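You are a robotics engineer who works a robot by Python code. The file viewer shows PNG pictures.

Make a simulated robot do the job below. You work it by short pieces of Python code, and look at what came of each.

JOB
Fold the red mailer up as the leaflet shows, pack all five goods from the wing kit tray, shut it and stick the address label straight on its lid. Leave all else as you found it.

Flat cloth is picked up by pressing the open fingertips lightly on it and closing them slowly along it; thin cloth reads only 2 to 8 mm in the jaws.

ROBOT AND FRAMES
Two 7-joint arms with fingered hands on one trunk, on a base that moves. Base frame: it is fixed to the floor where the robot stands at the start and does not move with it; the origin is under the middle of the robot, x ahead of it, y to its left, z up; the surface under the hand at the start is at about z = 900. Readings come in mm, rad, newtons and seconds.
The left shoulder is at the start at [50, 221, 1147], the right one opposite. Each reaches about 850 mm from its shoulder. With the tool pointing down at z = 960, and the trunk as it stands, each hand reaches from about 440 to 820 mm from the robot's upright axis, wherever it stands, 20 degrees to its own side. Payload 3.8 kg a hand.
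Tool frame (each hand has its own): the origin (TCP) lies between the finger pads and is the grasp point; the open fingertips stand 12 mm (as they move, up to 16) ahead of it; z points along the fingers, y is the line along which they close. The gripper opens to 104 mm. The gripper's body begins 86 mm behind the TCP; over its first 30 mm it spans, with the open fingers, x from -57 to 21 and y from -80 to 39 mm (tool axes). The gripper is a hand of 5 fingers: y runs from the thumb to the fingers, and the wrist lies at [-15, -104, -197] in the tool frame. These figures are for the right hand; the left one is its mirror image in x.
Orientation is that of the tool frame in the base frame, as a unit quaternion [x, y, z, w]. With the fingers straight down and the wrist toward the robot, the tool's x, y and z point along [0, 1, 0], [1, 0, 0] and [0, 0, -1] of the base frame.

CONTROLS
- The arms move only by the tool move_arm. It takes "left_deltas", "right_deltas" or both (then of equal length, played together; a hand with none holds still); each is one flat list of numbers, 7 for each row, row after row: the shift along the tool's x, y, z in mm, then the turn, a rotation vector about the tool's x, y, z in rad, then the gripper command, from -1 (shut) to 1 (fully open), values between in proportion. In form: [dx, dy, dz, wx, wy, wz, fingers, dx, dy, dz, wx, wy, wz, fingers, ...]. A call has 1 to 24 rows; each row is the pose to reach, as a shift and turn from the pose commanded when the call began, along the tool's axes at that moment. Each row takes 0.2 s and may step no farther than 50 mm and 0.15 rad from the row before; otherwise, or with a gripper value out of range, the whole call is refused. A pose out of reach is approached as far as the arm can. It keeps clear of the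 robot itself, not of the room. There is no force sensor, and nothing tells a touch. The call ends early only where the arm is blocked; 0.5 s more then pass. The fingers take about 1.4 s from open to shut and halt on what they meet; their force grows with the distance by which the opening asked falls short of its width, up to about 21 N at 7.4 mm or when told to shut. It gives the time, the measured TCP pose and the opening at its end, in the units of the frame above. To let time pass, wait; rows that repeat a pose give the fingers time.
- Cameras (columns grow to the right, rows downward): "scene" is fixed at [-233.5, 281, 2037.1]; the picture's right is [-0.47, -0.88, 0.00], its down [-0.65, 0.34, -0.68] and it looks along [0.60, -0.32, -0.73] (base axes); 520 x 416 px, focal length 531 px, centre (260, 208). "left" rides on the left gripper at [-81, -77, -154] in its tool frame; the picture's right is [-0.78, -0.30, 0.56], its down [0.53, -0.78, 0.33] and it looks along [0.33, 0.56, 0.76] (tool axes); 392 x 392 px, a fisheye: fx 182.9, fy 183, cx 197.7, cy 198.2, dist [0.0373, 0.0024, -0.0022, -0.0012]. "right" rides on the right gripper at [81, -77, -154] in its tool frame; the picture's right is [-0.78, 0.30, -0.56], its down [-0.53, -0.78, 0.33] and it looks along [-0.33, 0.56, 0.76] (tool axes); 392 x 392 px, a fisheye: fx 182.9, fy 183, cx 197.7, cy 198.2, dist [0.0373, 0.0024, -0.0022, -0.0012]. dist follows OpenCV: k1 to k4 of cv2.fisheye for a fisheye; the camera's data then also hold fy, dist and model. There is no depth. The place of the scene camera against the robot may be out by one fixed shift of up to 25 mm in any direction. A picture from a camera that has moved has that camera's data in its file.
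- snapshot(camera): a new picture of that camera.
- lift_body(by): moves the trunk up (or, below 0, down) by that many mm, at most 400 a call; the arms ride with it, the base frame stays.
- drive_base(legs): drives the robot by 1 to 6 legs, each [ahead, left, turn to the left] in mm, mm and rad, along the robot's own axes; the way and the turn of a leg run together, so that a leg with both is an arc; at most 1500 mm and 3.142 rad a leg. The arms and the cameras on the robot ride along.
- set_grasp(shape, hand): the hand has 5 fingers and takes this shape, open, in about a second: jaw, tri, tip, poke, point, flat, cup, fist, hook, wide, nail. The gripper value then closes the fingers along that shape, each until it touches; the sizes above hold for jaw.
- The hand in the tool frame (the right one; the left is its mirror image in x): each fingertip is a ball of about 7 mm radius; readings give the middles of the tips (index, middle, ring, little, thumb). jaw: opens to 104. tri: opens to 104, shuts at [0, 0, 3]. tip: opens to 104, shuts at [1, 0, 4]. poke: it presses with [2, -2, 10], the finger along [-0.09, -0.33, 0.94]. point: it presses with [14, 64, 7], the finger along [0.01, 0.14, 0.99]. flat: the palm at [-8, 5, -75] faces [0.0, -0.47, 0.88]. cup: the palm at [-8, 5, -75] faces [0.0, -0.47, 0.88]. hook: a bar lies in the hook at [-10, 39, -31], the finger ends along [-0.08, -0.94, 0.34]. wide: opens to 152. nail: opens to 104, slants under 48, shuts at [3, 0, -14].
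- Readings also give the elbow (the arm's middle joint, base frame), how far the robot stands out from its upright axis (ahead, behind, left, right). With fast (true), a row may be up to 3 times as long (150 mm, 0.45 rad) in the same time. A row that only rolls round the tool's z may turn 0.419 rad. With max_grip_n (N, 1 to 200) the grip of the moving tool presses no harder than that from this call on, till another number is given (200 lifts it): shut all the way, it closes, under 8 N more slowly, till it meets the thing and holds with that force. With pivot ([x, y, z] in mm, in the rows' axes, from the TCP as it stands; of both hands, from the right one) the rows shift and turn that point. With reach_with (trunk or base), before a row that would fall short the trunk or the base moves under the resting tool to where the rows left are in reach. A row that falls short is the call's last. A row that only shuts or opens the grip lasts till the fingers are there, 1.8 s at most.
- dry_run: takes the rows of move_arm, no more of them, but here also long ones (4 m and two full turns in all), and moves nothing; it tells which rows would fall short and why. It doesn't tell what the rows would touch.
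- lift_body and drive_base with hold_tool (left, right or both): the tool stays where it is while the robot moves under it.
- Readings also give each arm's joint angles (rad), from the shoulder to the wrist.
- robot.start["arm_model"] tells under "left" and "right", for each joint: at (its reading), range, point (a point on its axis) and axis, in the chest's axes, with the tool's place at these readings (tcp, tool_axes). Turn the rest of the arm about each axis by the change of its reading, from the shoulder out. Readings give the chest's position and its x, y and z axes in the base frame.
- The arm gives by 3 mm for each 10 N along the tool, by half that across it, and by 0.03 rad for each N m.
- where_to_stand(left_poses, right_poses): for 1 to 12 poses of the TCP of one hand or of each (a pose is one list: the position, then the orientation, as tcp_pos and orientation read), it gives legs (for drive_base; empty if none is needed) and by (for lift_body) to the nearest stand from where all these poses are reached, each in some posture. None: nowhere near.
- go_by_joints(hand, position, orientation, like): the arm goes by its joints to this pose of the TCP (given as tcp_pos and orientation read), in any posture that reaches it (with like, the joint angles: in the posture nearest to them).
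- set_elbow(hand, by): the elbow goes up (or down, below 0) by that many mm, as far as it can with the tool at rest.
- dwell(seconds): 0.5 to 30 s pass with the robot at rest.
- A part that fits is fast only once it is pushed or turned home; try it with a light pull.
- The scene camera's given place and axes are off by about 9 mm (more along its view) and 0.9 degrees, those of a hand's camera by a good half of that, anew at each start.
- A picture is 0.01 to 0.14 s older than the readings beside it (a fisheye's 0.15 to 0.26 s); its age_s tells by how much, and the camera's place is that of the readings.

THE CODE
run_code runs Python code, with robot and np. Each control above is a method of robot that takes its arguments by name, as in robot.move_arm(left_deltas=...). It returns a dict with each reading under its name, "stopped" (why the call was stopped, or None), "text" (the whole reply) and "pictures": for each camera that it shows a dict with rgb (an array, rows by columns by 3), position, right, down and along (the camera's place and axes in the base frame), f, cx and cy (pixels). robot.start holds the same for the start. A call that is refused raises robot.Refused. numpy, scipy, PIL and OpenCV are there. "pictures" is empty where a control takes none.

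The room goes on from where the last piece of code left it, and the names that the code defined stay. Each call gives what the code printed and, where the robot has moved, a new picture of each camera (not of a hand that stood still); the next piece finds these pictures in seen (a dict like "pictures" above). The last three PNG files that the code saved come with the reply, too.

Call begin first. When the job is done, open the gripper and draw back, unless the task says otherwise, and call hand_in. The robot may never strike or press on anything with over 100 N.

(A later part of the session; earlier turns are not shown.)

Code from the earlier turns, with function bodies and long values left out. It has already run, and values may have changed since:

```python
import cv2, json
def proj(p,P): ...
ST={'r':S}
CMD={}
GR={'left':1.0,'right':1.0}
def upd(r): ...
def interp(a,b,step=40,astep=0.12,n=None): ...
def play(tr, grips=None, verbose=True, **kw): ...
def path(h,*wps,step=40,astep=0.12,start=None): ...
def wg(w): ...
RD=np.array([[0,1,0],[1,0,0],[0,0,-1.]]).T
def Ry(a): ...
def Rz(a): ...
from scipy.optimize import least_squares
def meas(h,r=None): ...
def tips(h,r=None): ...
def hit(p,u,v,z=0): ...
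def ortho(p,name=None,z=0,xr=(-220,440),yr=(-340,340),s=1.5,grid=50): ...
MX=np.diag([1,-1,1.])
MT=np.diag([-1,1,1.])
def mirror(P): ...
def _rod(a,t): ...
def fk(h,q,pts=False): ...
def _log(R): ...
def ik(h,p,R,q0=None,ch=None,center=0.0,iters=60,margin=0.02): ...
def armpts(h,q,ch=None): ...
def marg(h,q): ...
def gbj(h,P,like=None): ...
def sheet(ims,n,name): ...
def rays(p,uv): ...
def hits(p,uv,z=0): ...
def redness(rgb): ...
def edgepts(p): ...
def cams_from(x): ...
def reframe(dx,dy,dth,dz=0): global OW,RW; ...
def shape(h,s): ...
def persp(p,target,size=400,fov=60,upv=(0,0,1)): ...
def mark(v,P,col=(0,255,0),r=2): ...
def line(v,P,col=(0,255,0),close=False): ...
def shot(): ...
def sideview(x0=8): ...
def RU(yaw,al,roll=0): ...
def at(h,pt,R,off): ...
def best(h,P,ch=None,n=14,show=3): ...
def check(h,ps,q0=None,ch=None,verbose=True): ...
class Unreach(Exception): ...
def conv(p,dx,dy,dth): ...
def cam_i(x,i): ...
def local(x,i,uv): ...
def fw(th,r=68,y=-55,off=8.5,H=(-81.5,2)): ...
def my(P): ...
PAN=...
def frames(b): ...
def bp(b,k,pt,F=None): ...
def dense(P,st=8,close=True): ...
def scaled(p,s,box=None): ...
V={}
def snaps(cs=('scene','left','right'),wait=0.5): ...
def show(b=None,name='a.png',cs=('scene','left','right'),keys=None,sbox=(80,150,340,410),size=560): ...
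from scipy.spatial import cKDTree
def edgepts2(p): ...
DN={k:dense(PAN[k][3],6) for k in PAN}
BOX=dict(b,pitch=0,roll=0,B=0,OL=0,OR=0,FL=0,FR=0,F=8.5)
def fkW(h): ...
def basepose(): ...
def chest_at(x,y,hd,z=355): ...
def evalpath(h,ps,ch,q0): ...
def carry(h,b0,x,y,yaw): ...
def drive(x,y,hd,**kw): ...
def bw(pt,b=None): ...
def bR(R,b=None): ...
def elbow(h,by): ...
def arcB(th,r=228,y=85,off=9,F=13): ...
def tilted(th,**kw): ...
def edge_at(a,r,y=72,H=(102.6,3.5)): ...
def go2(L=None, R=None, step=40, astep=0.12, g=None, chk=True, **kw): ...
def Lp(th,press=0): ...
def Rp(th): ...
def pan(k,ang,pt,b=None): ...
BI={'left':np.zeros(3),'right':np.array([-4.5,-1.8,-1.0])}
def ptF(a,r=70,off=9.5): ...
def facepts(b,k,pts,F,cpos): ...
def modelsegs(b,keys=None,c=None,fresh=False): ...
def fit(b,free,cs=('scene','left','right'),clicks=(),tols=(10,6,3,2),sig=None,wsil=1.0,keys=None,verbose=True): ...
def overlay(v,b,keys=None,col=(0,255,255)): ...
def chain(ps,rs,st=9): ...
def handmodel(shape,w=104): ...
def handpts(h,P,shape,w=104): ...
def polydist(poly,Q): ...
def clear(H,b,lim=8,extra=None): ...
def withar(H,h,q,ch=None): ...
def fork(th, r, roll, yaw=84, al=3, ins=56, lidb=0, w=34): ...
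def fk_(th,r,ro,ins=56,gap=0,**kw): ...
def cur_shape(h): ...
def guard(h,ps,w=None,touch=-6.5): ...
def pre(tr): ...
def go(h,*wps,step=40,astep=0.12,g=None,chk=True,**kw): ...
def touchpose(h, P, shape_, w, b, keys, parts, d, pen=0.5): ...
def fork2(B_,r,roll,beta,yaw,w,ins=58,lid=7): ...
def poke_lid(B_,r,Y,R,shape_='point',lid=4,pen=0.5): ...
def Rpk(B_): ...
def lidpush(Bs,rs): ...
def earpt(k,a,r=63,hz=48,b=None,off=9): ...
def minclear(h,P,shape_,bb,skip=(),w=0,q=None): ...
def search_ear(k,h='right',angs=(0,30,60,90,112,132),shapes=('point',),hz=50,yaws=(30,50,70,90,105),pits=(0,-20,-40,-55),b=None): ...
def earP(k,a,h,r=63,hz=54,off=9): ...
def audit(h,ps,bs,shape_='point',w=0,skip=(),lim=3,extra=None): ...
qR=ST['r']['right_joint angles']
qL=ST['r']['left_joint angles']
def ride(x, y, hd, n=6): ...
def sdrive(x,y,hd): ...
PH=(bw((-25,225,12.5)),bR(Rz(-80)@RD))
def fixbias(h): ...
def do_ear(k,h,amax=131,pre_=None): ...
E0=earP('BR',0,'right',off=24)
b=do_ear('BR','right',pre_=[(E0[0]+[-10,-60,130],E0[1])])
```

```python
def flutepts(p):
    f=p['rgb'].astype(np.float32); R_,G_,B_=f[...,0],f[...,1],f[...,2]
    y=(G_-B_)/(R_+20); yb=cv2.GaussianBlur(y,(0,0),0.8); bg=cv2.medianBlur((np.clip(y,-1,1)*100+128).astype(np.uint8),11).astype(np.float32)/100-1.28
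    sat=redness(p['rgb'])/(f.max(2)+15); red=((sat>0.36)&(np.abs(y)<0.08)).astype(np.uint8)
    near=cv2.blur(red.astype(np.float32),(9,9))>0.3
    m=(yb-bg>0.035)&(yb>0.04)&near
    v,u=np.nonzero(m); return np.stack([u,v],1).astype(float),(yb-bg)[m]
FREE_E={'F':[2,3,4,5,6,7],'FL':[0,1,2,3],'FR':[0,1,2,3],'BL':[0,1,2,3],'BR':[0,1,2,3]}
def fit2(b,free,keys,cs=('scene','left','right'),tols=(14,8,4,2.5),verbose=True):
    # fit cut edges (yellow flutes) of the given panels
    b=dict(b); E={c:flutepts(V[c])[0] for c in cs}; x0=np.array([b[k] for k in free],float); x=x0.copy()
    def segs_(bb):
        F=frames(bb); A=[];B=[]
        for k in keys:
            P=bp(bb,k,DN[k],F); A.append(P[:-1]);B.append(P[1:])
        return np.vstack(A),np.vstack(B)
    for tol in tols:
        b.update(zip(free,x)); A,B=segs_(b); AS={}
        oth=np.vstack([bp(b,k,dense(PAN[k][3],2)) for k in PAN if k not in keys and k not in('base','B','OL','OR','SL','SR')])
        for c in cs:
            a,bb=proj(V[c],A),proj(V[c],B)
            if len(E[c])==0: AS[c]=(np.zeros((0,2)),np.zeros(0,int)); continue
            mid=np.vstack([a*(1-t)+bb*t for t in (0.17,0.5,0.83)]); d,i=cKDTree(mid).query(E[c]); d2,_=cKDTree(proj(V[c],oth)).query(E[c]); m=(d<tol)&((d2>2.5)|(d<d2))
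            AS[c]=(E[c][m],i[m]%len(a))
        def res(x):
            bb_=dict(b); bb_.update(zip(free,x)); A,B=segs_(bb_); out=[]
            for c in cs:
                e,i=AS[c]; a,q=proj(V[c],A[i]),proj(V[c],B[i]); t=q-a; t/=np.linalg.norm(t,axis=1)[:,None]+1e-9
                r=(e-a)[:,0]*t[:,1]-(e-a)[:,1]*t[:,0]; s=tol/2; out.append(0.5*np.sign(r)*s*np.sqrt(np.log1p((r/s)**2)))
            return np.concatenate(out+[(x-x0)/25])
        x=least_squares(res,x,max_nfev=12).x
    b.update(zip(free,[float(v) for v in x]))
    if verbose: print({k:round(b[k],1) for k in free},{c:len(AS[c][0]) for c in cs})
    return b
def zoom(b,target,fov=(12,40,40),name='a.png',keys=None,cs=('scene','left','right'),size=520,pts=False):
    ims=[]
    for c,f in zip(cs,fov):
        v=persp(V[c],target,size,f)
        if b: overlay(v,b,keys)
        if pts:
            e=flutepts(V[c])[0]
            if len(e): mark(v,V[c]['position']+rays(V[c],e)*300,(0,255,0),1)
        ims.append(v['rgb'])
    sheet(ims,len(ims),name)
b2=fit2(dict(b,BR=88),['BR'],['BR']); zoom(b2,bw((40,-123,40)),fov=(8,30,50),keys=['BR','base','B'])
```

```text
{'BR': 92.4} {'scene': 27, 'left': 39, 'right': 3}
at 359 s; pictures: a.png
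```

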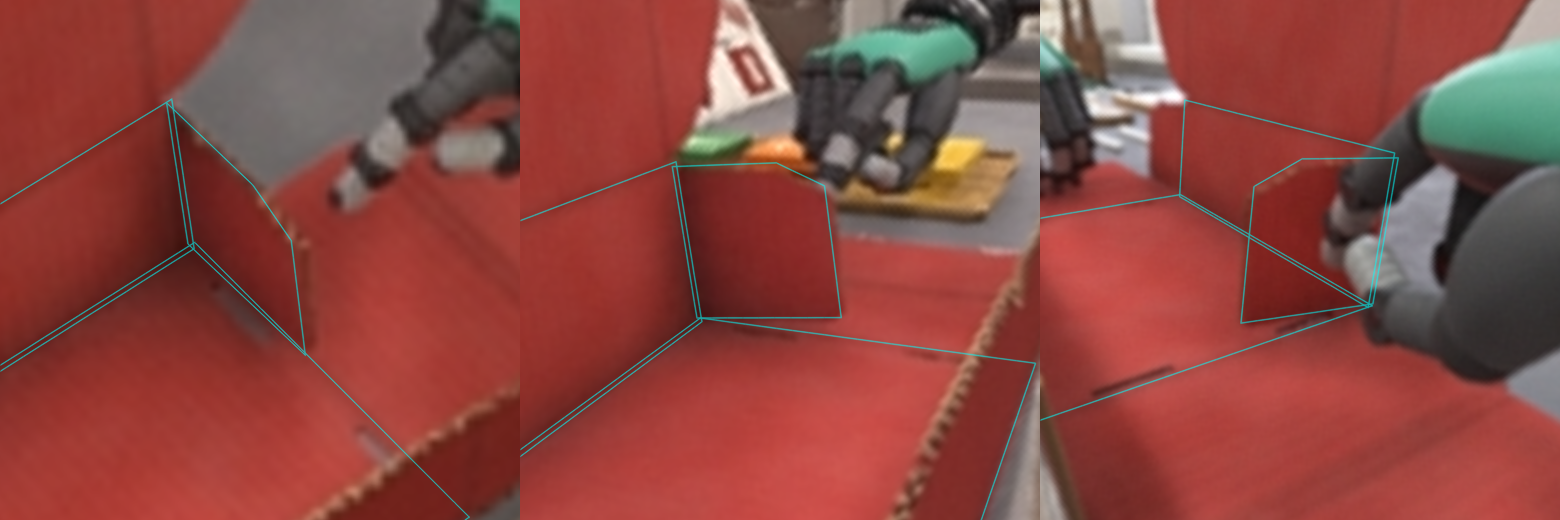

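```python
BOX.update(x=-65,y=-4.6,yaw=-2.4,B=81.8,lid=3,BR=90,F=86.5)
def do_ear(k,h,amax=131,pre_=None,hz=52):
    sy=1 if h=='left' else -1
    rr=lambda a:np.interp(a,[0,70,amax],[60,57,65])
    E0=earP(k,0,h,rr(0),hz,off=24)
    W=(pre_ or [])+[(E0[0]+[0,sy*35,30],E0[1]),E0]
    tr=path(h,*W,step=20); audit(h,tr,[BOX]*len(tr))
    angs=list(np.linspace(0,amax,14)); ps=[earP(k,a,h,rr(a),hz) for a in angs]; audit(h,ps,[dict(BOX,**{k:a}) for a in angs],skip=('index-'+k,))
    check(h,tr+path(h,*ps,start=tr[-1]))
    go(h,*W,step=30); fixbias(h); ps=[earP(k,a,h,rr(a),hz) for a in angs]
    go(h,*ps,step=8,astep=0.06)
    snaps(); b=fit(dict(BOX,**{k:amax-2}),['x','y','z','yaw','F','B','lid']); b=fit2(b,[k],[k])
    BOX.update(x=b['x'],y=b['y'],yaw=b['yaw'])
    go(h,*[earP(k,a,h,r_,hz) for a,r_ in ((120,64),(105,62),(90,60),(75,60),(62,60))],step=9,astep=0.06)
    snaps(wait=1); b=fit(dict(b,**{k:90}),['x','y','z','yaw','F','B','lid']); b=fit2(b,[k],[k]); show(b,'b.png',sbox=(60,120,340,400)); return b
E0=earP('FR',0,'right',60,52,off=24)
b=do_ear('FR','right',pre_=[(CMD['right'][0]+[0,-40,70],CMD['right'][1]),(E0[0]+[0,-45,75],E0[1])])
```

```text
audit right {}
  audit right {'curl-BR': 10.0}
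  check right True margin,joint,row (0.0, 5, 9) q end [1.08, 1.18, -1.25, 1.83, 2.35, -0.82, -1.32]
right p [-205.1, -236.1, 22.1] err [0.8, -1.0, -1.9] rerr [0.003, 0.002, 0.003] w 0.4 q [1.23, 1.89, -1.69, 2.39, 2.66, -0.33, -1.59] el [-563.0, -513.0, 311.0]
  bias right [ 0.46 -1.   -1.56]
right p [-94.6, -148.6, 33.0] err [-0.7, -0.1, 0.6] rerr [0.003, -0.003, -0.0] w 96.2 q [1.32, 1.2, -1.53, 1.83, 2.49, -0.76, -1.41] el [-379.0, -492.0, 254.0]
{'x': -65.2, 'y': -4.2, 'z': 4.0, 'yaw': -2.3, 'F': 86.9, 'B': 81.9, 'lid': 2.8} {'scene': (399, 1620), 'left': (455, 602), 'right': (540, 682)}
{'FR': 131.9} {'scene': 61, 'left': 23, 'right': 20}
right p [-121.6, -218.4, 33.3] err [-1.2, 0.2, 1.3] rerr [0.001, -0.003, -0.0] w 96.2 q [1.23, 1.52, -1.51, 2.05, 2.53, -0.56, -1.4] el [-463.0, -519.0, 282.0]
{'x': -65.4, 'y': -4.1, 'z': 4.1, 'yaw': -2.4, 'F': 83.8, 'B': 82.3, 'lid': 2.0} {'scene': (400, 1676), 'left': (468, 603), 'right': (491, 532)}
{'FR': 92.9} {'scene': 48, 'left': 28, 'right': 0}
at 374 s; pictures: scene, right, b.png
```

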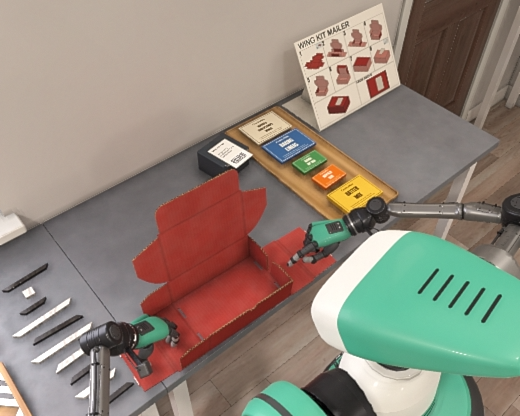

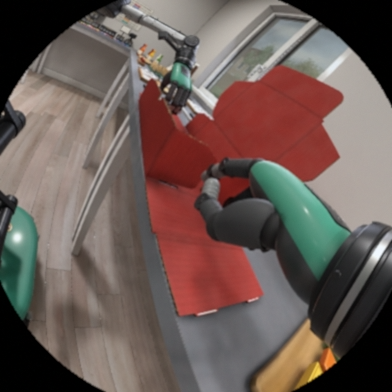

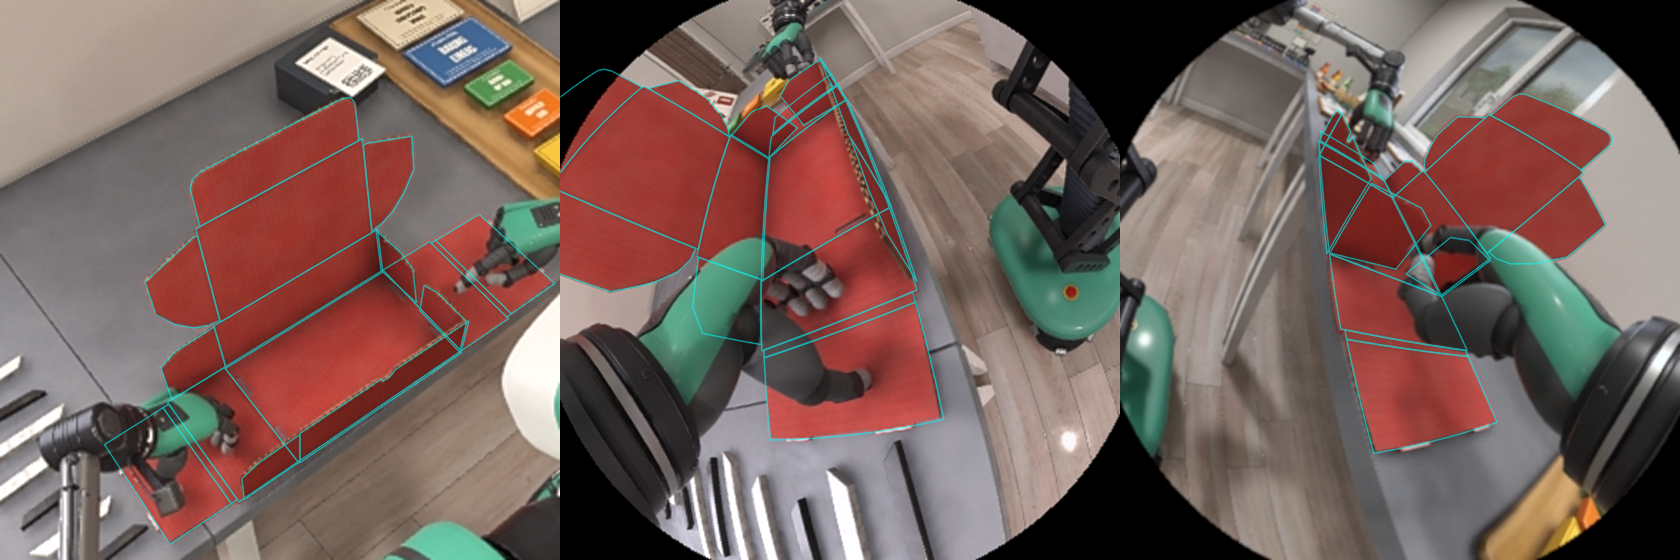

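```python
BOX.update(x=-65.3,y=-4.3,yaw=-2.4,B=82,lid=2.5,FR=92,F=85.5)
go('right',CMD['right'][0]+[0,-40,130],step=30); shape('right','jaw')
PHR=(bw((-10,-25,13)),bR(Rz(82)@RD))
print(clear(handpts('right',PHR,'jaw',100),BOX,15))
W=[(PHR[0]+[0,-60,150],PHR[1]),(PHR[0]+[0,0,130],PHR[1]),(PHR[0]+[0,0,14],PHR[1])]
tr=path('right',*W); audit('right',tr,[BOX]*len(tr),'jaw',104,skip=('*base','*table'))
go('right',*W); fixbias('right'); go('right',PHR[0]+[0,0,-4]-BI['right'],step=6); print(tips('right'))
go('left',CMD['left'][0]+[0,0,25],CMD['left'][0]+[0,40,140],step=30); shape('left','point')
snaps(); b=fit(BOX,['x','y','z','yaw','F','B','lid']); show(b,sbox=(60,120,340,400)); print(ST['r']['left_fingertips'])
```

```text
right p [-119.1, -258.3, 162.3] err [1.2, 0.4, 0.3] rerr [-0.002, -0.004, 0.001] w 96.2 q [1.39, 1.65, -1.28, 2.06, 2.5, -0.85, -1.1] el [-495.0, -519.0, 297.0]
{'index-base': -1.0, 'index-table': 2.7, 'middle-base': -2.0, 'middle-table': 1.7, 'ring-base': 2.0, 'ring-table': 5.7, 'thumb-base': 0.0, 'thumb-table': 3.7}
  audit right {}
right p [-75.0, -30.2, 31.5] err [1.3, -1.4, 4.5] rerr [0.002, -0.0, -0.001] w 102.9 q [1.44, 0.73, -1.48, 1.79, 1.65, -0.95, -0.43] el [-267.0, -405.0, 241.0]
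  bias right [ 1.09 -1.12  4.6 ]
Traceback (most recent call last):
  File "code74", line 8, in <module>
    go('right',*W); fixbias('right'); go('right',PHR[0]+[0,0,-4]-BI['right'],step=6); print(tips('right'))
                                      ~~^^^^^^^^^^^^^^^^^^^^^^^^^^^^^^^^^^^^^^^^^^^^
  File "code52", line 22, in go
    if chk: (pre(tr) if len(tr[h])>1 else guard(h,tr[h]))
             ~~~^^^^
  File "code52", line 18, in pre
    for h in tr: guard(h,tr[h])
                 ~~~~~^^^^^^^^^
  File "code52", line 11, in guard
    if m.any() and (S_[m,2]-S_[m,3]).min()<lim: raise Unreach('guard: %s %s in table %.1f at %s'%(h,k,(S_[m,2]-S_[m,3]).min(),P[0]))
                                                ^^^^^^^^^^^^^^^^^^^^^^^^^^^^^^^^^^^^^^^^^^^^^^^^^^^^^^^^^^^^^^^^^^^^^^^^^^^^^^^^^^^^
Unreach: guard: right middle in table -6.9 at [-77.43 -27.74   4.4 ]
at 380 s; pictures: scene, right
```

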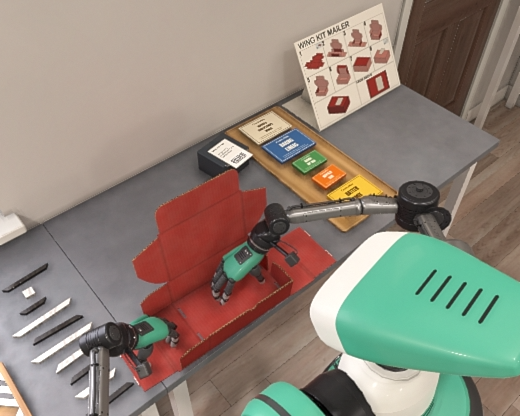

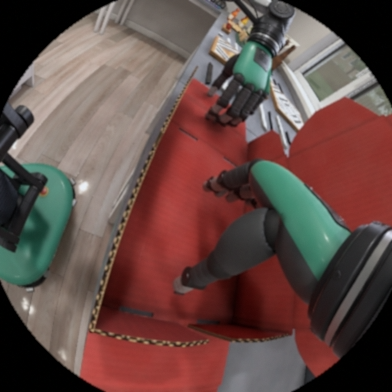

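```python
def lag(h):
    upd(robot.dwell(seconds=0.5)); return meas(h)[0]-CMD[h][0]
def press(h,zc,depth=4.0):
    # zc: expected TCP height at first contact; go down till the lag shows 'depth' mm of push
    P=CMD[h]; es=[]
    for z in (zc+10,zc+7,zc+5):
        play({h:interp(CMD[h],(np.array([P[0][0],P[0][1],z]),P[1]),8)},verbose=False); es.append(lag(h)[2])
    e0=np.mean(es); z=zc-e0-depth+1.5
    for i in range(4):
        play({h:interp(CMD[h],(np.array([P[0][0],P[0][1],z]),P[1]),5)},verbose=False); e=lag(h)[2]-e0
        if e>depth-1.3: break
        z-=1.5
    print('  press',h,'bias %.1f'%e0,'push %.1f'%e,'tcp z %.1f'%meas(h)[0][2])
press('right',13.5); print(tips('right'))
go('left',CMD['left'][0]+[0,0,25],CMD['left'][0]+[0,40,140],step=30); shape('left','point')
snaps(); b=fit(BOX,['x','y','z','yaw','F','B','lid']); show(b,sbox=(60,120,340,400)); print(ST['r']['left_fingertips'])
```

```text
press right bias 2.9 push 3.8 tcp z 13.3
[[-71.18  26.38  10.27]
 [-54.38  26.56  10.64]
 [-36.78  25.1   13.79]
 [-23.41  17.67  32.18]
 [-85.4  -87.96  10.49]]
left p [-81.5, 258.7, 150.7] err [-1.2, -2.2, 2.2] rerr [-0.002, 0.0, 0.001] w 60.3 q [1.06, 1.2, -0.68, 1.77, 1.94, -1.52, -0.88] el [-372.0, 477.0, 239.0]
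{'x': -65.5, 'y': -4.3, 'z': 4.2, 'yaw': -2.4, 'F': 86.5, 'B': 82.0, 'lid': 2.2} {'scene': (427, 1716), 'left': (392, 678), 'right': (875, 1355)}
[[-13.8, 62.5, 0.7], [8.9, -7.1, -56.6], [25.6, -9.9, -63.2], [36.9, -8.9, -66.2], [-18.4, 29.3, -27.3]]
at 391 s; pictures: scene, right, left, a.png
```

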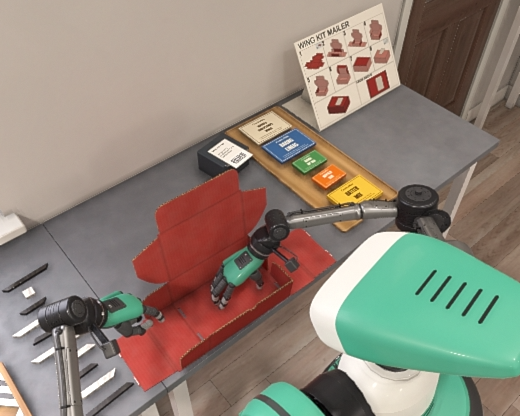

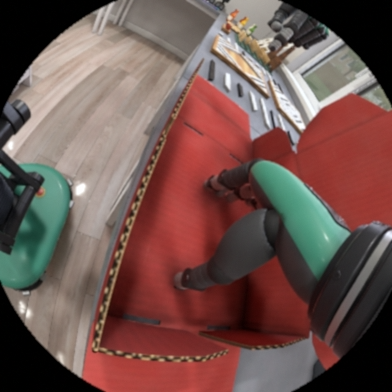

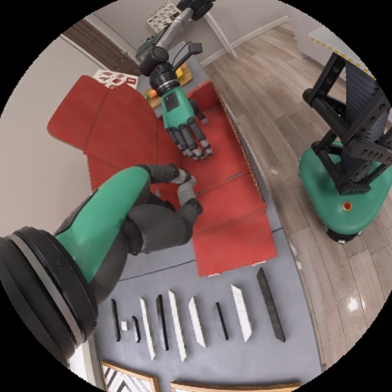

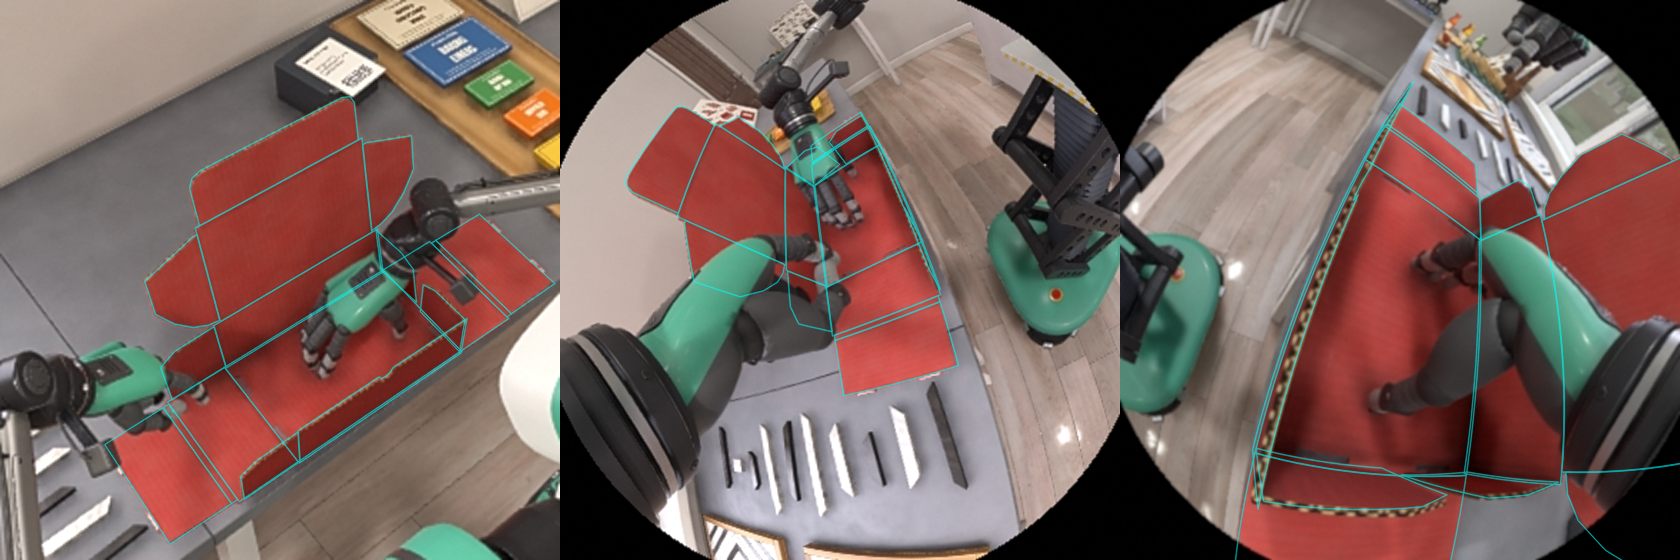

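```python
BI['left']=np.zeros(3)
E0=earP('BL',0,'left',60,52,off=24)
b=do_ear('BL','left',amax=133,pre_=[(E0[0]+[-10,50,110],E0[1])])
```

```text
audit left {}
  audit left {}
  check left True margin,joint,row (0.27, 6, 6) q end [0.6, 1.18, -0.71, 2.03, 1.59, -0.57, -0.47]
left p [63.3, 232.0, 26.5] err [-1.6, -1.0, 0.8] rerr [-0.001, 0.003, -0.004] w 0.0 q [1.18, 0.61, -0.76, 0.69, 1.98, -1.57, -1.58] el [-255.0, 361.0, 191.0]
  bias left [-1.14 -0.72  0.74]
left p [-46.1, 134.7, 37.7] err [1.4, -1.1, 1.9] rerr [-0.001, -0.002, 0.001] w 0.2 q [0.62, 1.19, -0.74, 2.03, 1.6, -0.56, -0.47] el [-404.0, 476.0, 191.0]
{'x': -65.6, 'y': -4.4, 'z': 3.5, 'yaw': -2.1, 'F': 85.5, 'B': 78.6, 'lid': 2.6} {'scene': (422, 1728), 'left': (863, 1244), 'right': (879, 1320)}
{'BL': 132.8} {'scene': 47, 'left': 0, 'right': 33}
left p [-21.4, 213.2, 36.2] err [-0.3, -0.6, 1.1] rerr [-0.006, -0.003, 0.003] w 96.2 q [0.7, 1.06, -0.62, 1.57, 2.1, -1.09, -1.2] el [-374.0, 460.0, 173.0]
{'x': -65.5, 'y': -4.1, 'z': 4.3, 'yaw': -2.3, 'F': 86.4, 'B': 77.4, 'lid': 1.7} {'scene': (433, 1692), 'left': (494, 741), 'right': (848, 1301)}
{'BL': 100.6} {'scene': 74, 'left': 2, 'right': 16}
at 411 s; pictures: scene, left, b.png
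```

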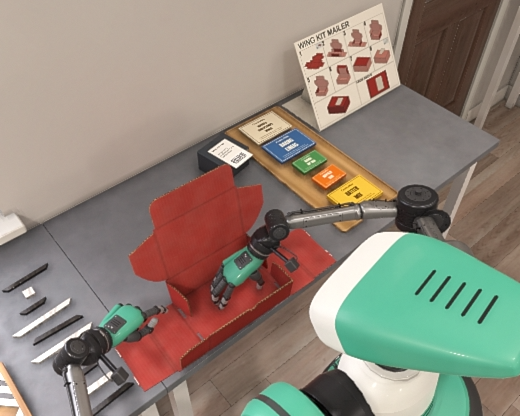

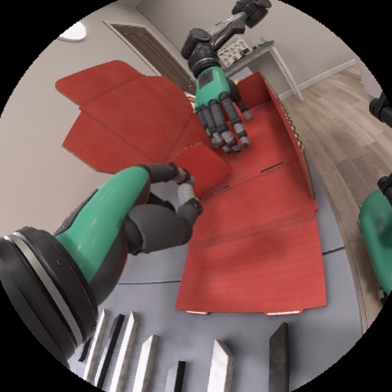

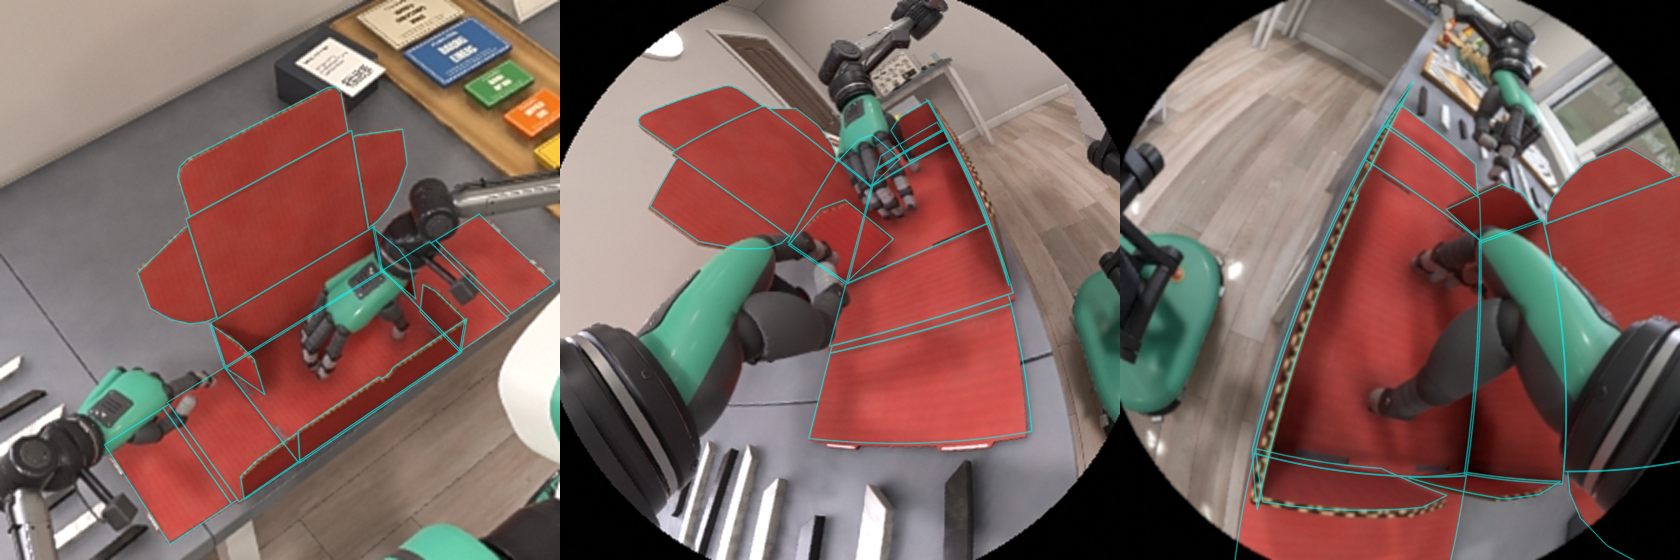

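```python
BOX.update(x=-65.5,y=-4.2,yaw=-2.3,B=77.5,lid=2,BL=99,F=86,FR=88)
E0=earP('FL',0,'left',60,52,off=24)
b=do_ear('FL','left',amax=129,pre_=[(CMD['left'][0]+[0,40,70],CMD['left'][1]),(E0[0]+[0,45,75],E0[1])])
```

```text
audit left {}
  audit left {}
  check left True margin,joint,row (0.0, 5, 9) q end [1.14, 1.19, -1.29, 1.75, 2.43, -0.92, -1.42]
left p [-184.7, 239.6, 26.6] err [0.5, -0.2, 1.6] rerr [0.004, 0.001, 0.001] w 96.2 q [1.26, 1.88, -1.68, 2.27, 2.7, -0.48, -1.61] el [-544.0, 501.0, 312.0]
  bias left [ 0.13 -0.13  1.39]
left p [-81.9, 142.7, 31.4] err [-0.1, -1.9, 1.4] rerr [-0.002, -0.005, 0.007] w 0.0 q [1.4, 1.21, -1.6, 1.77, 2.56, -0.85, -1.49] el [-363.0, 476.0, 252.0]
{'x': -64.8, 'y': -5.0, 'z': 3.4, 'yaw': -2.2, 'F': 87.6, 'B': 77.5, 'lid': 1.6} {'scene': (408, 1735), 'left': (544, 689), 'right': (874, 1319)}
{'FL': 129.2} {'scene': 85, 'left': 51, 'right': 60}
left p [-100.4, 213.5, 30.2] err [2.6, -0.8, 0.7] rerr [-0.001, -0.002, -0.003] w 96.0 q [1.32, 1.51, -1.58, 1.94, 2.6, -0.68, -1.48] el [-441.0, 501.0, 271.0]
{'x': -65.7, 'y': -4.7, 'z': 3.6, 'yaw': -2.1, 'F': 86.6, 'B': 76.5, 'lid': 2.8} {'scene': (430, 1686), 'left': (491, 544), 'right': (735, 1106)}
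{'FL': 98.2} {'scene': 54, 'left': 5, 'right': 7}
at 432 s; pictures: scene, left, b.png
```

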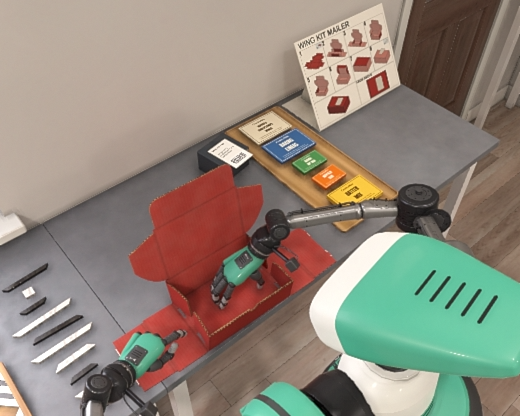

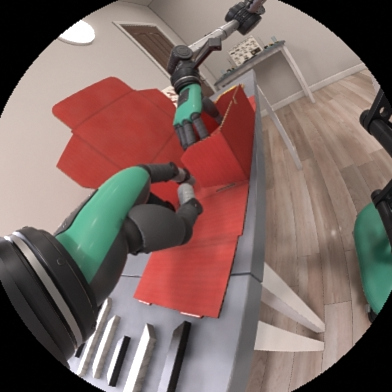

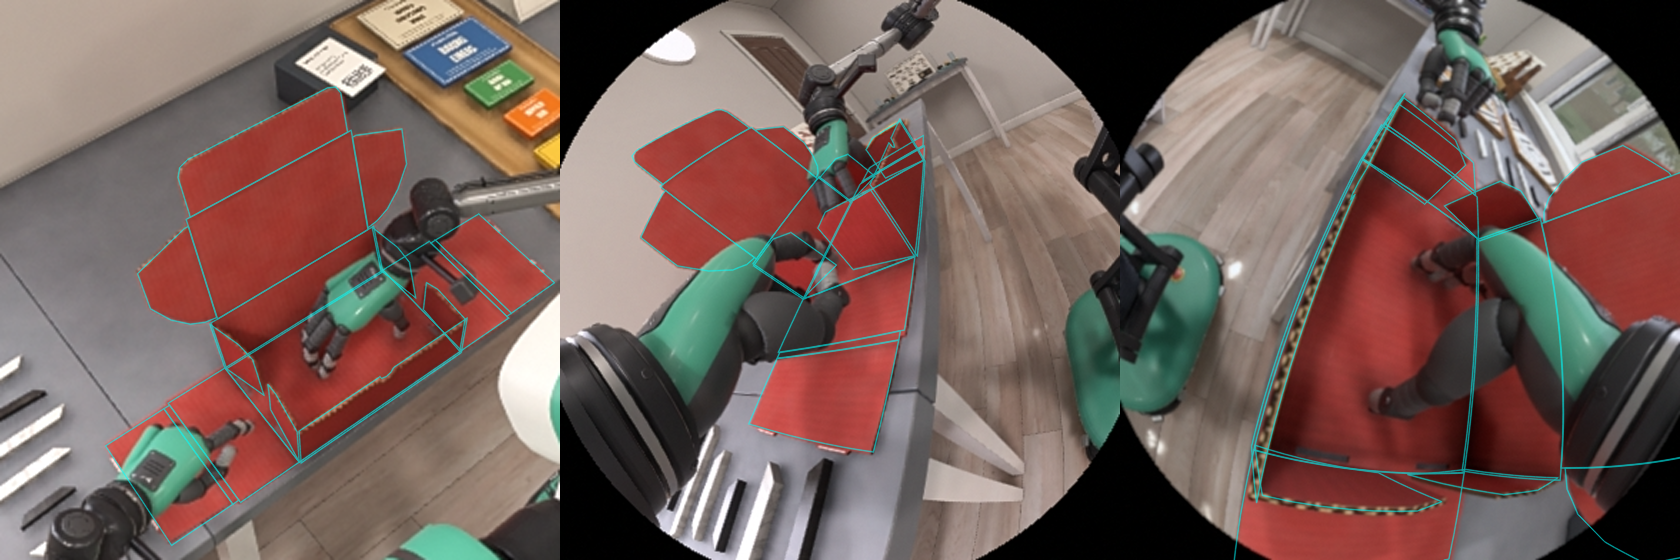

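```python
BOX.update(x=-65.5,y=-4.6,yaw=-2.2,B=77,lid=2.3,FL=97,F=86.5)
go('left',CMD['left'][0]+[0,40,60],(np.array([-80,290,260.]),Rz(-50)@Ry(-10)@RD),step=30)
Rt=MX@(Ry(16)@Rz(-87)@RD)@MT
zb=np.array([0,0,-3.0])
W=[CMD['right'][0]+[0,0,16],(bw((-35,0,25))+zb,bR(Rt)),bw((-62,0,21.5))+zb]
tr=path('right',*W,step=10); BI['right']=-zb; audit('right',tr,[BOX]*len(tr),'jaw',104,skip=('*base','*table'),lim=1)
go('right',*W,step=10); print(tips('right'))
b0=dict(BOX); go('right',bw((-69,0,21.5))+zb,step=3,verbose=False); go('right',carry('right',b0,-96,-6,0),step=5,astep=0.02)
go('right',CMD['right'][0]+[14,0,0],step=7)
snaps(); b=fit(dict(BOX,x=-94,y=-6,yaw=0),['x','y','z','yaw','F','B','lid'],tols=(12,6,3,2)); b=fit2(b,['FL','BL','FR','BR'],['FL','BL','FR','BR']); show(b,sbox=(80,140,360,416))
```

```text
left p [-80.6, 287.1, 263.9] err [-0.6, -2.9, 3.9] rerr [-0.008, 0.001, 0.002] w 96.0 q [1.61, 1.51, -1.07, 1.89, 2.06, -1.24, -0.42] el [-440.0, 502.0, 301.0]
  audit right {'index-F': 8.1, 'thumb-F': 8.2}
right p [-128.0, -0.6, 19.6] err [-0.5, 1.6, 1.1] rerr [0.005, 0.001, 0.003] w 98.7 q [1.39, 0.62, -1.47, 1.7, 1.87, -1.08, -0.48] el [-254.0, -380.0, 221.0]
[[-129.22   56.56   17.48]
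 [-112.8    57.79   11.74]
 [ -96.55   56.98   10.38]
 [ -76.51   50.87   24.51]
 [-133.28  -60.42   18.57]]
right p [-166.4, -6.0, 19.5] err [-1.4, 0.0, 1.0] rerr [0.007, -0.001, -0.004] w 97.3 q [1.37, 0.7, -1.47, 1.86, 1.84, -1.06, -0.43] el [-269.0, -397.0, 222.0]
right p [-152.1, -5.5, 17.9] err [-1.1, 0.5, -0.6] rerr [0.009, 0.001, -0.004] w 97.9 q [1.37, 0.67, -1.46, 1.79, 1.85, -1.08, -0.47] el [-263.0, -390.0, 220.0]
{'x': -94.5, 'y': -3.4, 'z': 4.5, 'yaw': -0.4, 'F': 86.5, 'B': 77.4, 'lid': 2.1} {'scene': (479, 1653), 'left': (419, 526), 'right': (483, 808)}
{'FL': 98.8, 'BL': 99.2, 'FR': 90.2, 'BR': 90.8} {'scene': 188, 'left': 118, 'right': 696}
at 443 s; pictures: scene, right, left, a.png
```

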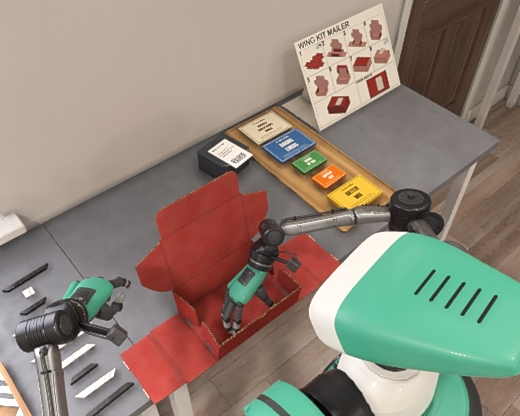

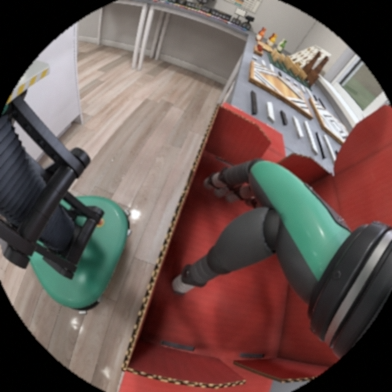

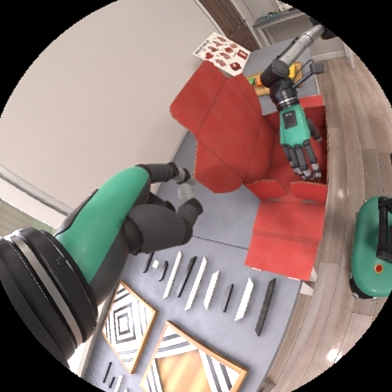

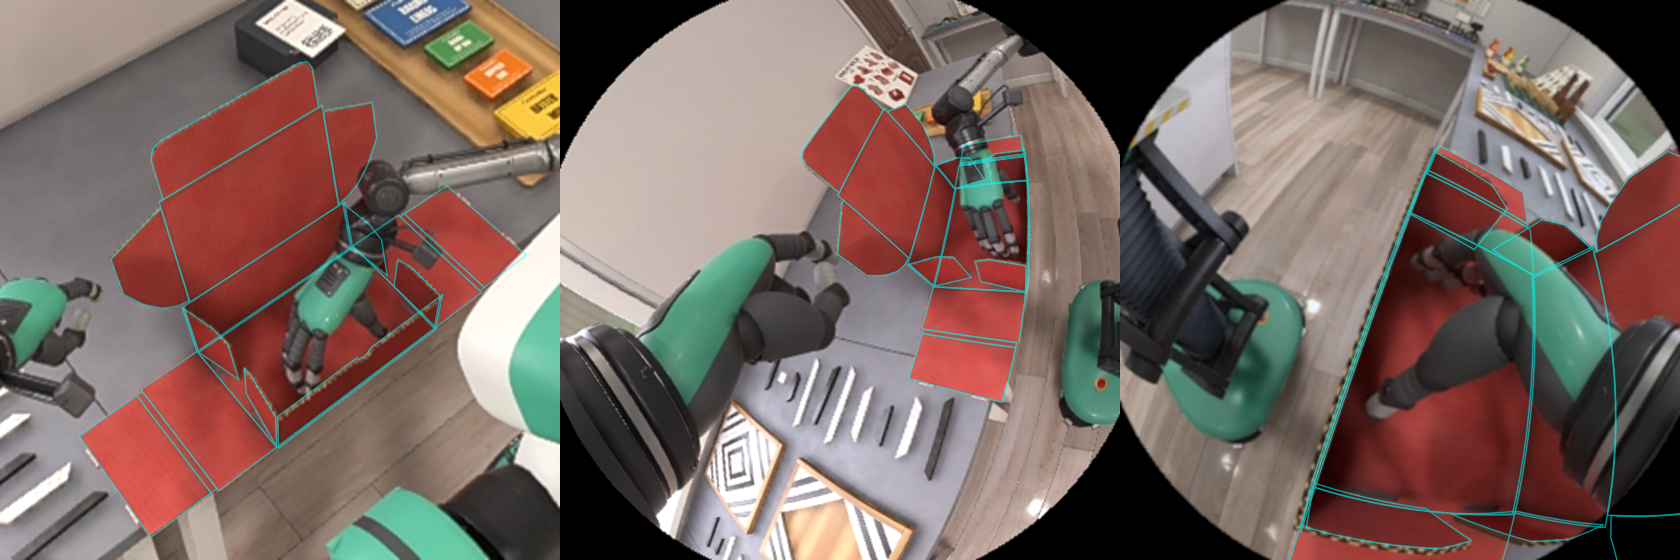

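```python
BOX.update(x=-94.5,y=-3.6,yaw=-0.4,z=2.2,F=86.5,B=77.3,lid=2,FL=98.8,BL=99.2,FR=89,BR=90)
PHR=(bw((-5,-32,13)),bR(Rz(86)@RD)); BI['right']=np.zeros(3)
go('right',CMD['right'][0]+[10,0,8],(PHR[0]+[0,0,14],PHR[1]),step=15,g=wg(84)); press('right',13.5)
def earIn(k,a,h,r=55,hz=60,off=9):
    R=Rz(80 if k[0]=='F' else 72)@Ry(-8)@RD
    if h=='left': R=MX@R@MT
    return at(h,earpt(k,a,r,hz,off=-off)-BI[h],bR(R),'point')
def nudge(k,h,amin):
    a0=BOX[k]; E0=earIn(k,a0,h,off=14); W=[(E0[0]+[0,0,45],E0[1]),E0]
    tr=path(h,*W,step=10); audit(h,tr,[BOX]*len(tr),lim=0)
    angs=list(np.linspace(a0,amin,5)); ps=[earIn(k,a,h) for a in angs]; audit(h,ps,[dict(BOX,**{k:a}) for a in angs],skip=('index-'+k,),lim=0)
    go(h,W[0]); fixbias(h); E0=earIn(k,a0,h,off=14); go(h,E0,step=15)
    go(h,*[earIn(k,a,h) for a in angs],step=5); upd(robot.dwell(seconds=0.5))
    go(h,earIn(k,a0-4,h,off=13),step=6); go(h,CMD[h][0]+[0,0,45],step=20)
    snaps(wait=1); return fit2(dict(BOX,**{k:90}),[k],[k])
BI['left']=np.array([0,-1.5,2.])
E0=earIn('FL',99,'left'); go('left',(E0[0]+[0,60,110],E0[1]))
b=nudge('FL','left',74); zoom(b,bw((0,120,50)),fov=(12,45,40),keys=['FL','BL','base'])
```

```text
right p [-101.1, -34.6, 27.9] err [-1.4, 1.0, 0.9] rerr [0.006, -0.003, -0.0] w 83.1 q [1.42, 0.77, -1.47, 1.86, 1.69, -0.97, -0.53] el [-277.0, -415.0, 237.0]
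  press right bias 0.3 push 3.8 tcp z 14.8
left p [-123.7, 225.5, 164.5] err [-0.8, -2.4, -0.1] rerr [-0.003, 0.005, 0.004] w 96.0 q [1.47, 1.45, -1.21, 1.98, 2.22, -1.22, -0.92] el [-423.0, 498.0, 291.0]
  audit left {'index-FL': 1.5, 'thumb-FL': 10.8}
  audit left {}
left p [-123.6, 163.9, 98.6] err [0.1, 0.7, -0.9] rerr [-0.001, -0.001, 0.005] w 96.0 q [1.43, 1.35, -1.35, 2.07, 2.07, -1.0, -0.83] el [-394.0, 490.0, 279.0]
  bias left [-0.08  0.91  0.19]
left p [-123.3, 160.5, 58.1] err [0.3, -0.3, 1.8] rerr [-0.001, -0.003, 0.005] w 96.0 q [1.35, 1.33, -1.39, 2.05, 2.03, -0.92, -0.89] el [-392.0, 489.0, 269.0]
left p [-120.5, 188.6, 57.2] err [-0.2, -0.9, 0.7] rerr [-0.001, -0.003, 0.005] w 96.0 q [1.33, 1.38, -1.37, 2.01, 2.09, -0.95, -0.98] el [-404.0, 492.0, 273.0]
left p [-120.9, 163.8, 56.6] err [1.1, -1.7, 0.2] rerr [-0.001, -0.003, 0.005] w 0.2 q [1.33, 1.33, -1.37, 2.04, 2.03, -0.92, -0.9] el [-391.0, 491.0, 266.0]
left p [-122.3, 164.9, 102.2] err [-0.3, -0.6, 0.8] rerr [-0.001, -0.003, 0.005] w 0.2 q [1.39, 1.35, -1.3, 2.06, 2.06, -1.01, -0.83] el [-396.0, 493.0, 278.0]
{'FL': 86.9} {'scene': 22, 'left': 117, 'right': 11}
at 461 s; pictures: scene, right, left, a.png
```

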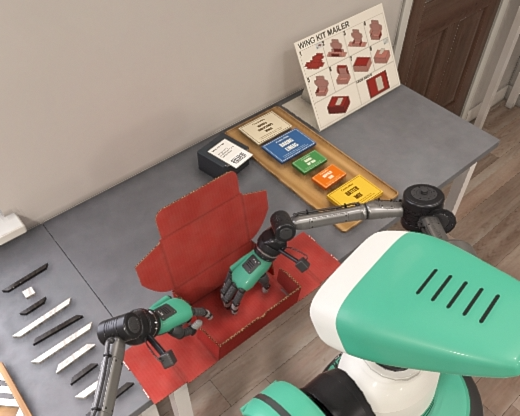

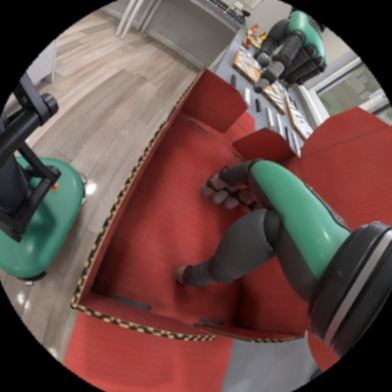

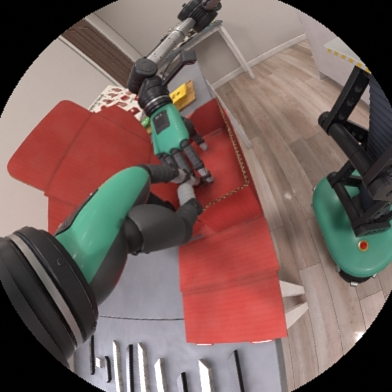

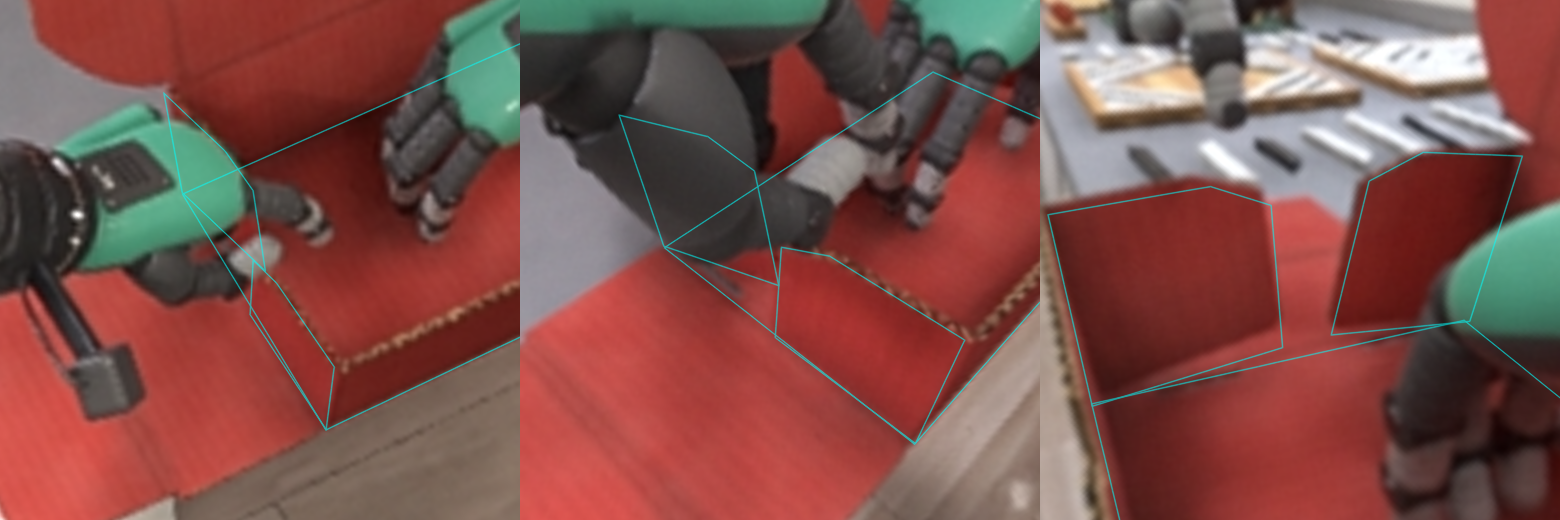

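```python
BOX.update(FL=87)
E0=earIn('BL',99,'left'); go('left',(E0[0]+[0,0,50],E0[1]))
b=nudge('BL','left',76)
go('left',CMD['left'][0]+[-20,40,70]); snaps()
b=fit(dict(b,BL=88),['x','y','z','yaw','F','B','lid']); b=fit2(b,['F','FL','BL','FR','BR'],['F','FL','BL','FR','BR']); zoom(b,bw((0,120,50)),fov=(12,45,40),keys=['FL','BL','base','F'])
```

```text
left p [-56.8, 164.6, 113.6] err [-0.5, -0.2, 0.2] rerr [0.001, 0.002, 0.001] w 0.2 q [1.48, 1.21, -1.35, 1.87, 2.01, -1.0, -0.72] el [-356.0, 473.0, 274.0]
  audit left {'index-BL': 1.5, 'curl-WL': 11.6}
  audit left {}
left p [-56.7, 158.1, 108.4] err [-1.2, -1.6, 0.2] rerr [0.001, 0.002, 0.001] w 0.2 q [1.47, 1.19, -1.35, 1.87, 1.99, -0.99, -0.71] el [-354.0, 473.0, 273.0]
  bias left [-0.89 -0.6   0.26]
left p [-54.2, 160.2, 64.7] err [0.5, -1.1, 1.5] rerr [0.001, 0.002, 0.001] w 0.2 q [1.38, 1.19, -1.37, 1.85, 1.97, -0.91, -0.77] el [-356.0, 471.0, 258.0]
left p [-56.1, 186.9, 64.6] err [1.8, -1.5, 0.7] rerr [0.001, 0.0, -0.001] w 96.0 q [1.36, 1.24, -1.35, 1.84, 2.02, -0.94, -0.86] el [-367.0, 479.0, 262.0]
left p [-56.1, 165.9, 63.3] err [0.0, -0.0, -0.2] rerr [-0.001, 0.0, 0.001] w 0.0 q [1.44, 1.2, -1.43, 1.86, 2.0, -0.9, -0.79] el [-357.0, 472.0, 263.0]
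left p [-57.5, 165.3, 108.1] err [-1.3, -0.6, -0.4] rerr [0.001, -0.002, 0.002] w 0.0 q [1.49, 1.21, -1.37, 1.87, 2.01, -0.99, -0.73] el [-356.0, 475.0, 272.0]
{'BL': 87.0} {'scene': 54, 'left': 137, 'right': 0}
left p [-78.6, 205.3, 181.1] err [-2.4, -0.7, 2.6] rerr [0.001, -0.002, 0.002] w 0.0 q [1.57, 1.32, -1.25, 1.89, 2.12, -1.18, -0.72] el [-385.0, 489.0, 287.0]
{'x': -96.0, 'y': -2.5, 'z': 5.5, 'yaw': -0.4, 'F': 86.7, 'B': 77.3, 'lid': 2.6} {'scene': (442, 1706), 'left': (414, 566), 'right': (712, 1087)}
{'F': 84.0, 'FL': 85.1, 'BL': 86.8, 'FR': 91.3, 'BR': 91.3} {'scene': 525, 'left': 193, 'right': 510}
at 473 s; pictures: scene, left, a.png
```

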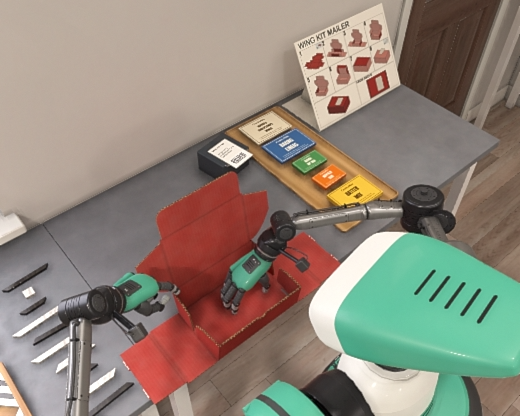

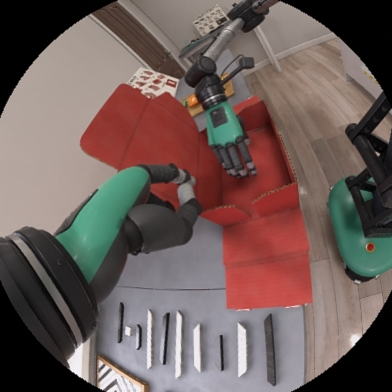

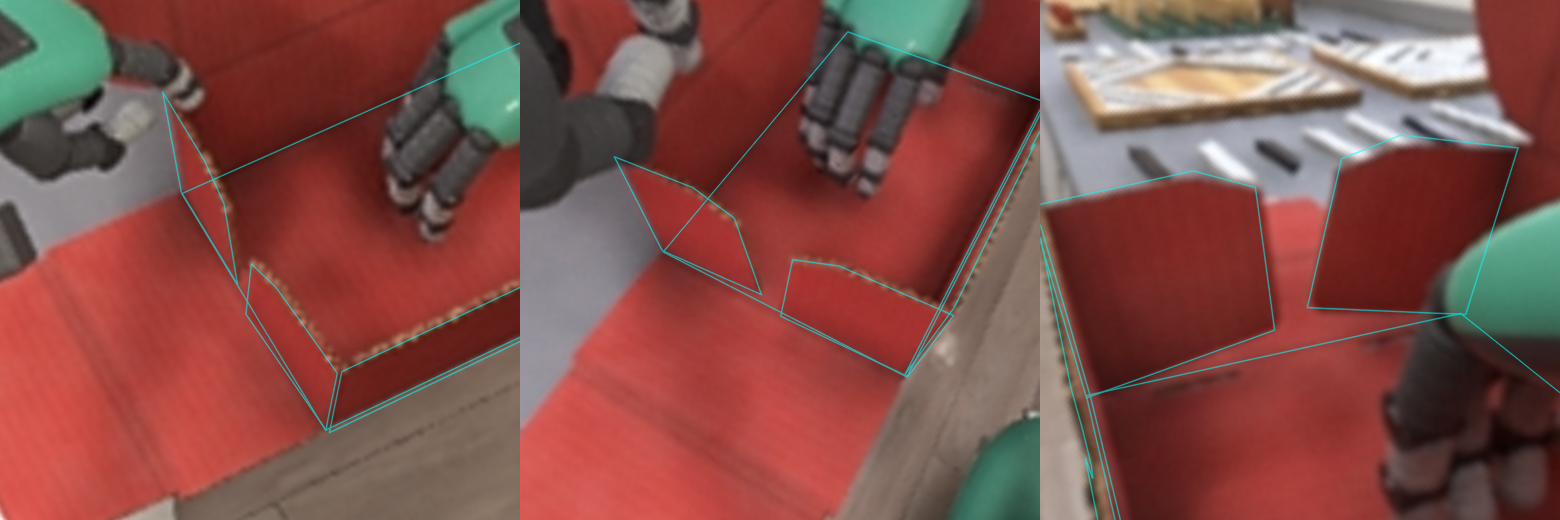

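```python
BOX.update(x=-95.3,y=-3,yaw=-0.4,z=2.5,F=84.5,B=77.3,lid=2.3,FL=86,BL=87,FR=90,BR=90)
def sidestate(s_,a):
    # a: total angle of the inner panel
    O=min(a-min(a*0.3,6),90); return {'O'+s_:O,'S'+s_:a-O,'I'+s_:0}
def sideP(s_,a,ins=12,rI=52,off=9,yaw=18):
    h='left' if s_=='L' else 'right'; sy=1 if s_=='L' else -1
    bb=dict(BOX,**sidestate(s_,a)); R=RU(yaw,6,0)
    if h=='left': R=MX@R@MT
    return at(h,bp(bb,'I'+s_,(-77.5+ins,sy*(214+rI),-off))-BI[h],bR(R),'point'),bb
BI['left']=np.zeros(3)
for a in (0,20,45,70,96,115,130):
    P,bb=sideP('L',a); print(a,P[0],clear(handpts('left',P,'point'),bb,10))
qs=None
for bx in (-560,-600,-630):
  for by in (-5,60):
    ch=chest_at(bx,by,0,293); ps=[sideP('L',a)[0] for a in (0,20,45,70,96,115,130)]
    print(bx,by,[round(evalpath('left',ps,ch,np.array(q0)),2) for q0 in ([1.0,1.3,-1.3,2.2,-2.4,0.8,0.9],[1.0,1.3,-1.3,2.2,0.7,-0.8,-2.2])],round(evalpath('right',[CMD['right']],ch,ST['r']['right_joint angles']),2))
```

```text
0 [-157.05  248.28   56.15] {'index-IL': -2.3}
20 [-157.07  245.33   96.81] {'index-IL': -0.9}
45 [-157.25  219.02  152.19] {'index-IL': 0.3, 'thumb-IL': 4.9}
70 [-157.58  171.77  191.26] {'index-IL': 0.4, 'thumb-IL': 6.3}
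96 [-158.01  109.96  206.77] {'index-IL': 0.4}
115 [-158.15   90.08  204.34] {'index-IL': 0.4}
130 [-158.25   75.61  197.9 ] {'index-IL': 0.3}
-560 -5 [np.float64(-0.16), np.float64(-0.16)] 0.82
-560 60 [np.float64(-0.3), np.float64(-0.3)] 0.79
-600 -5 [np.float64(-0.12), np.float64(-0.12)] 0.85
-600 60 [np.float64(-0.09), np.float64(-0.09)] 0.81
-630 -5 [0.06, 0.06] 0.81
-630 60 [0.06, 0.06] 0.77
at 473 s; pictures: none, as the robot has not moved
```

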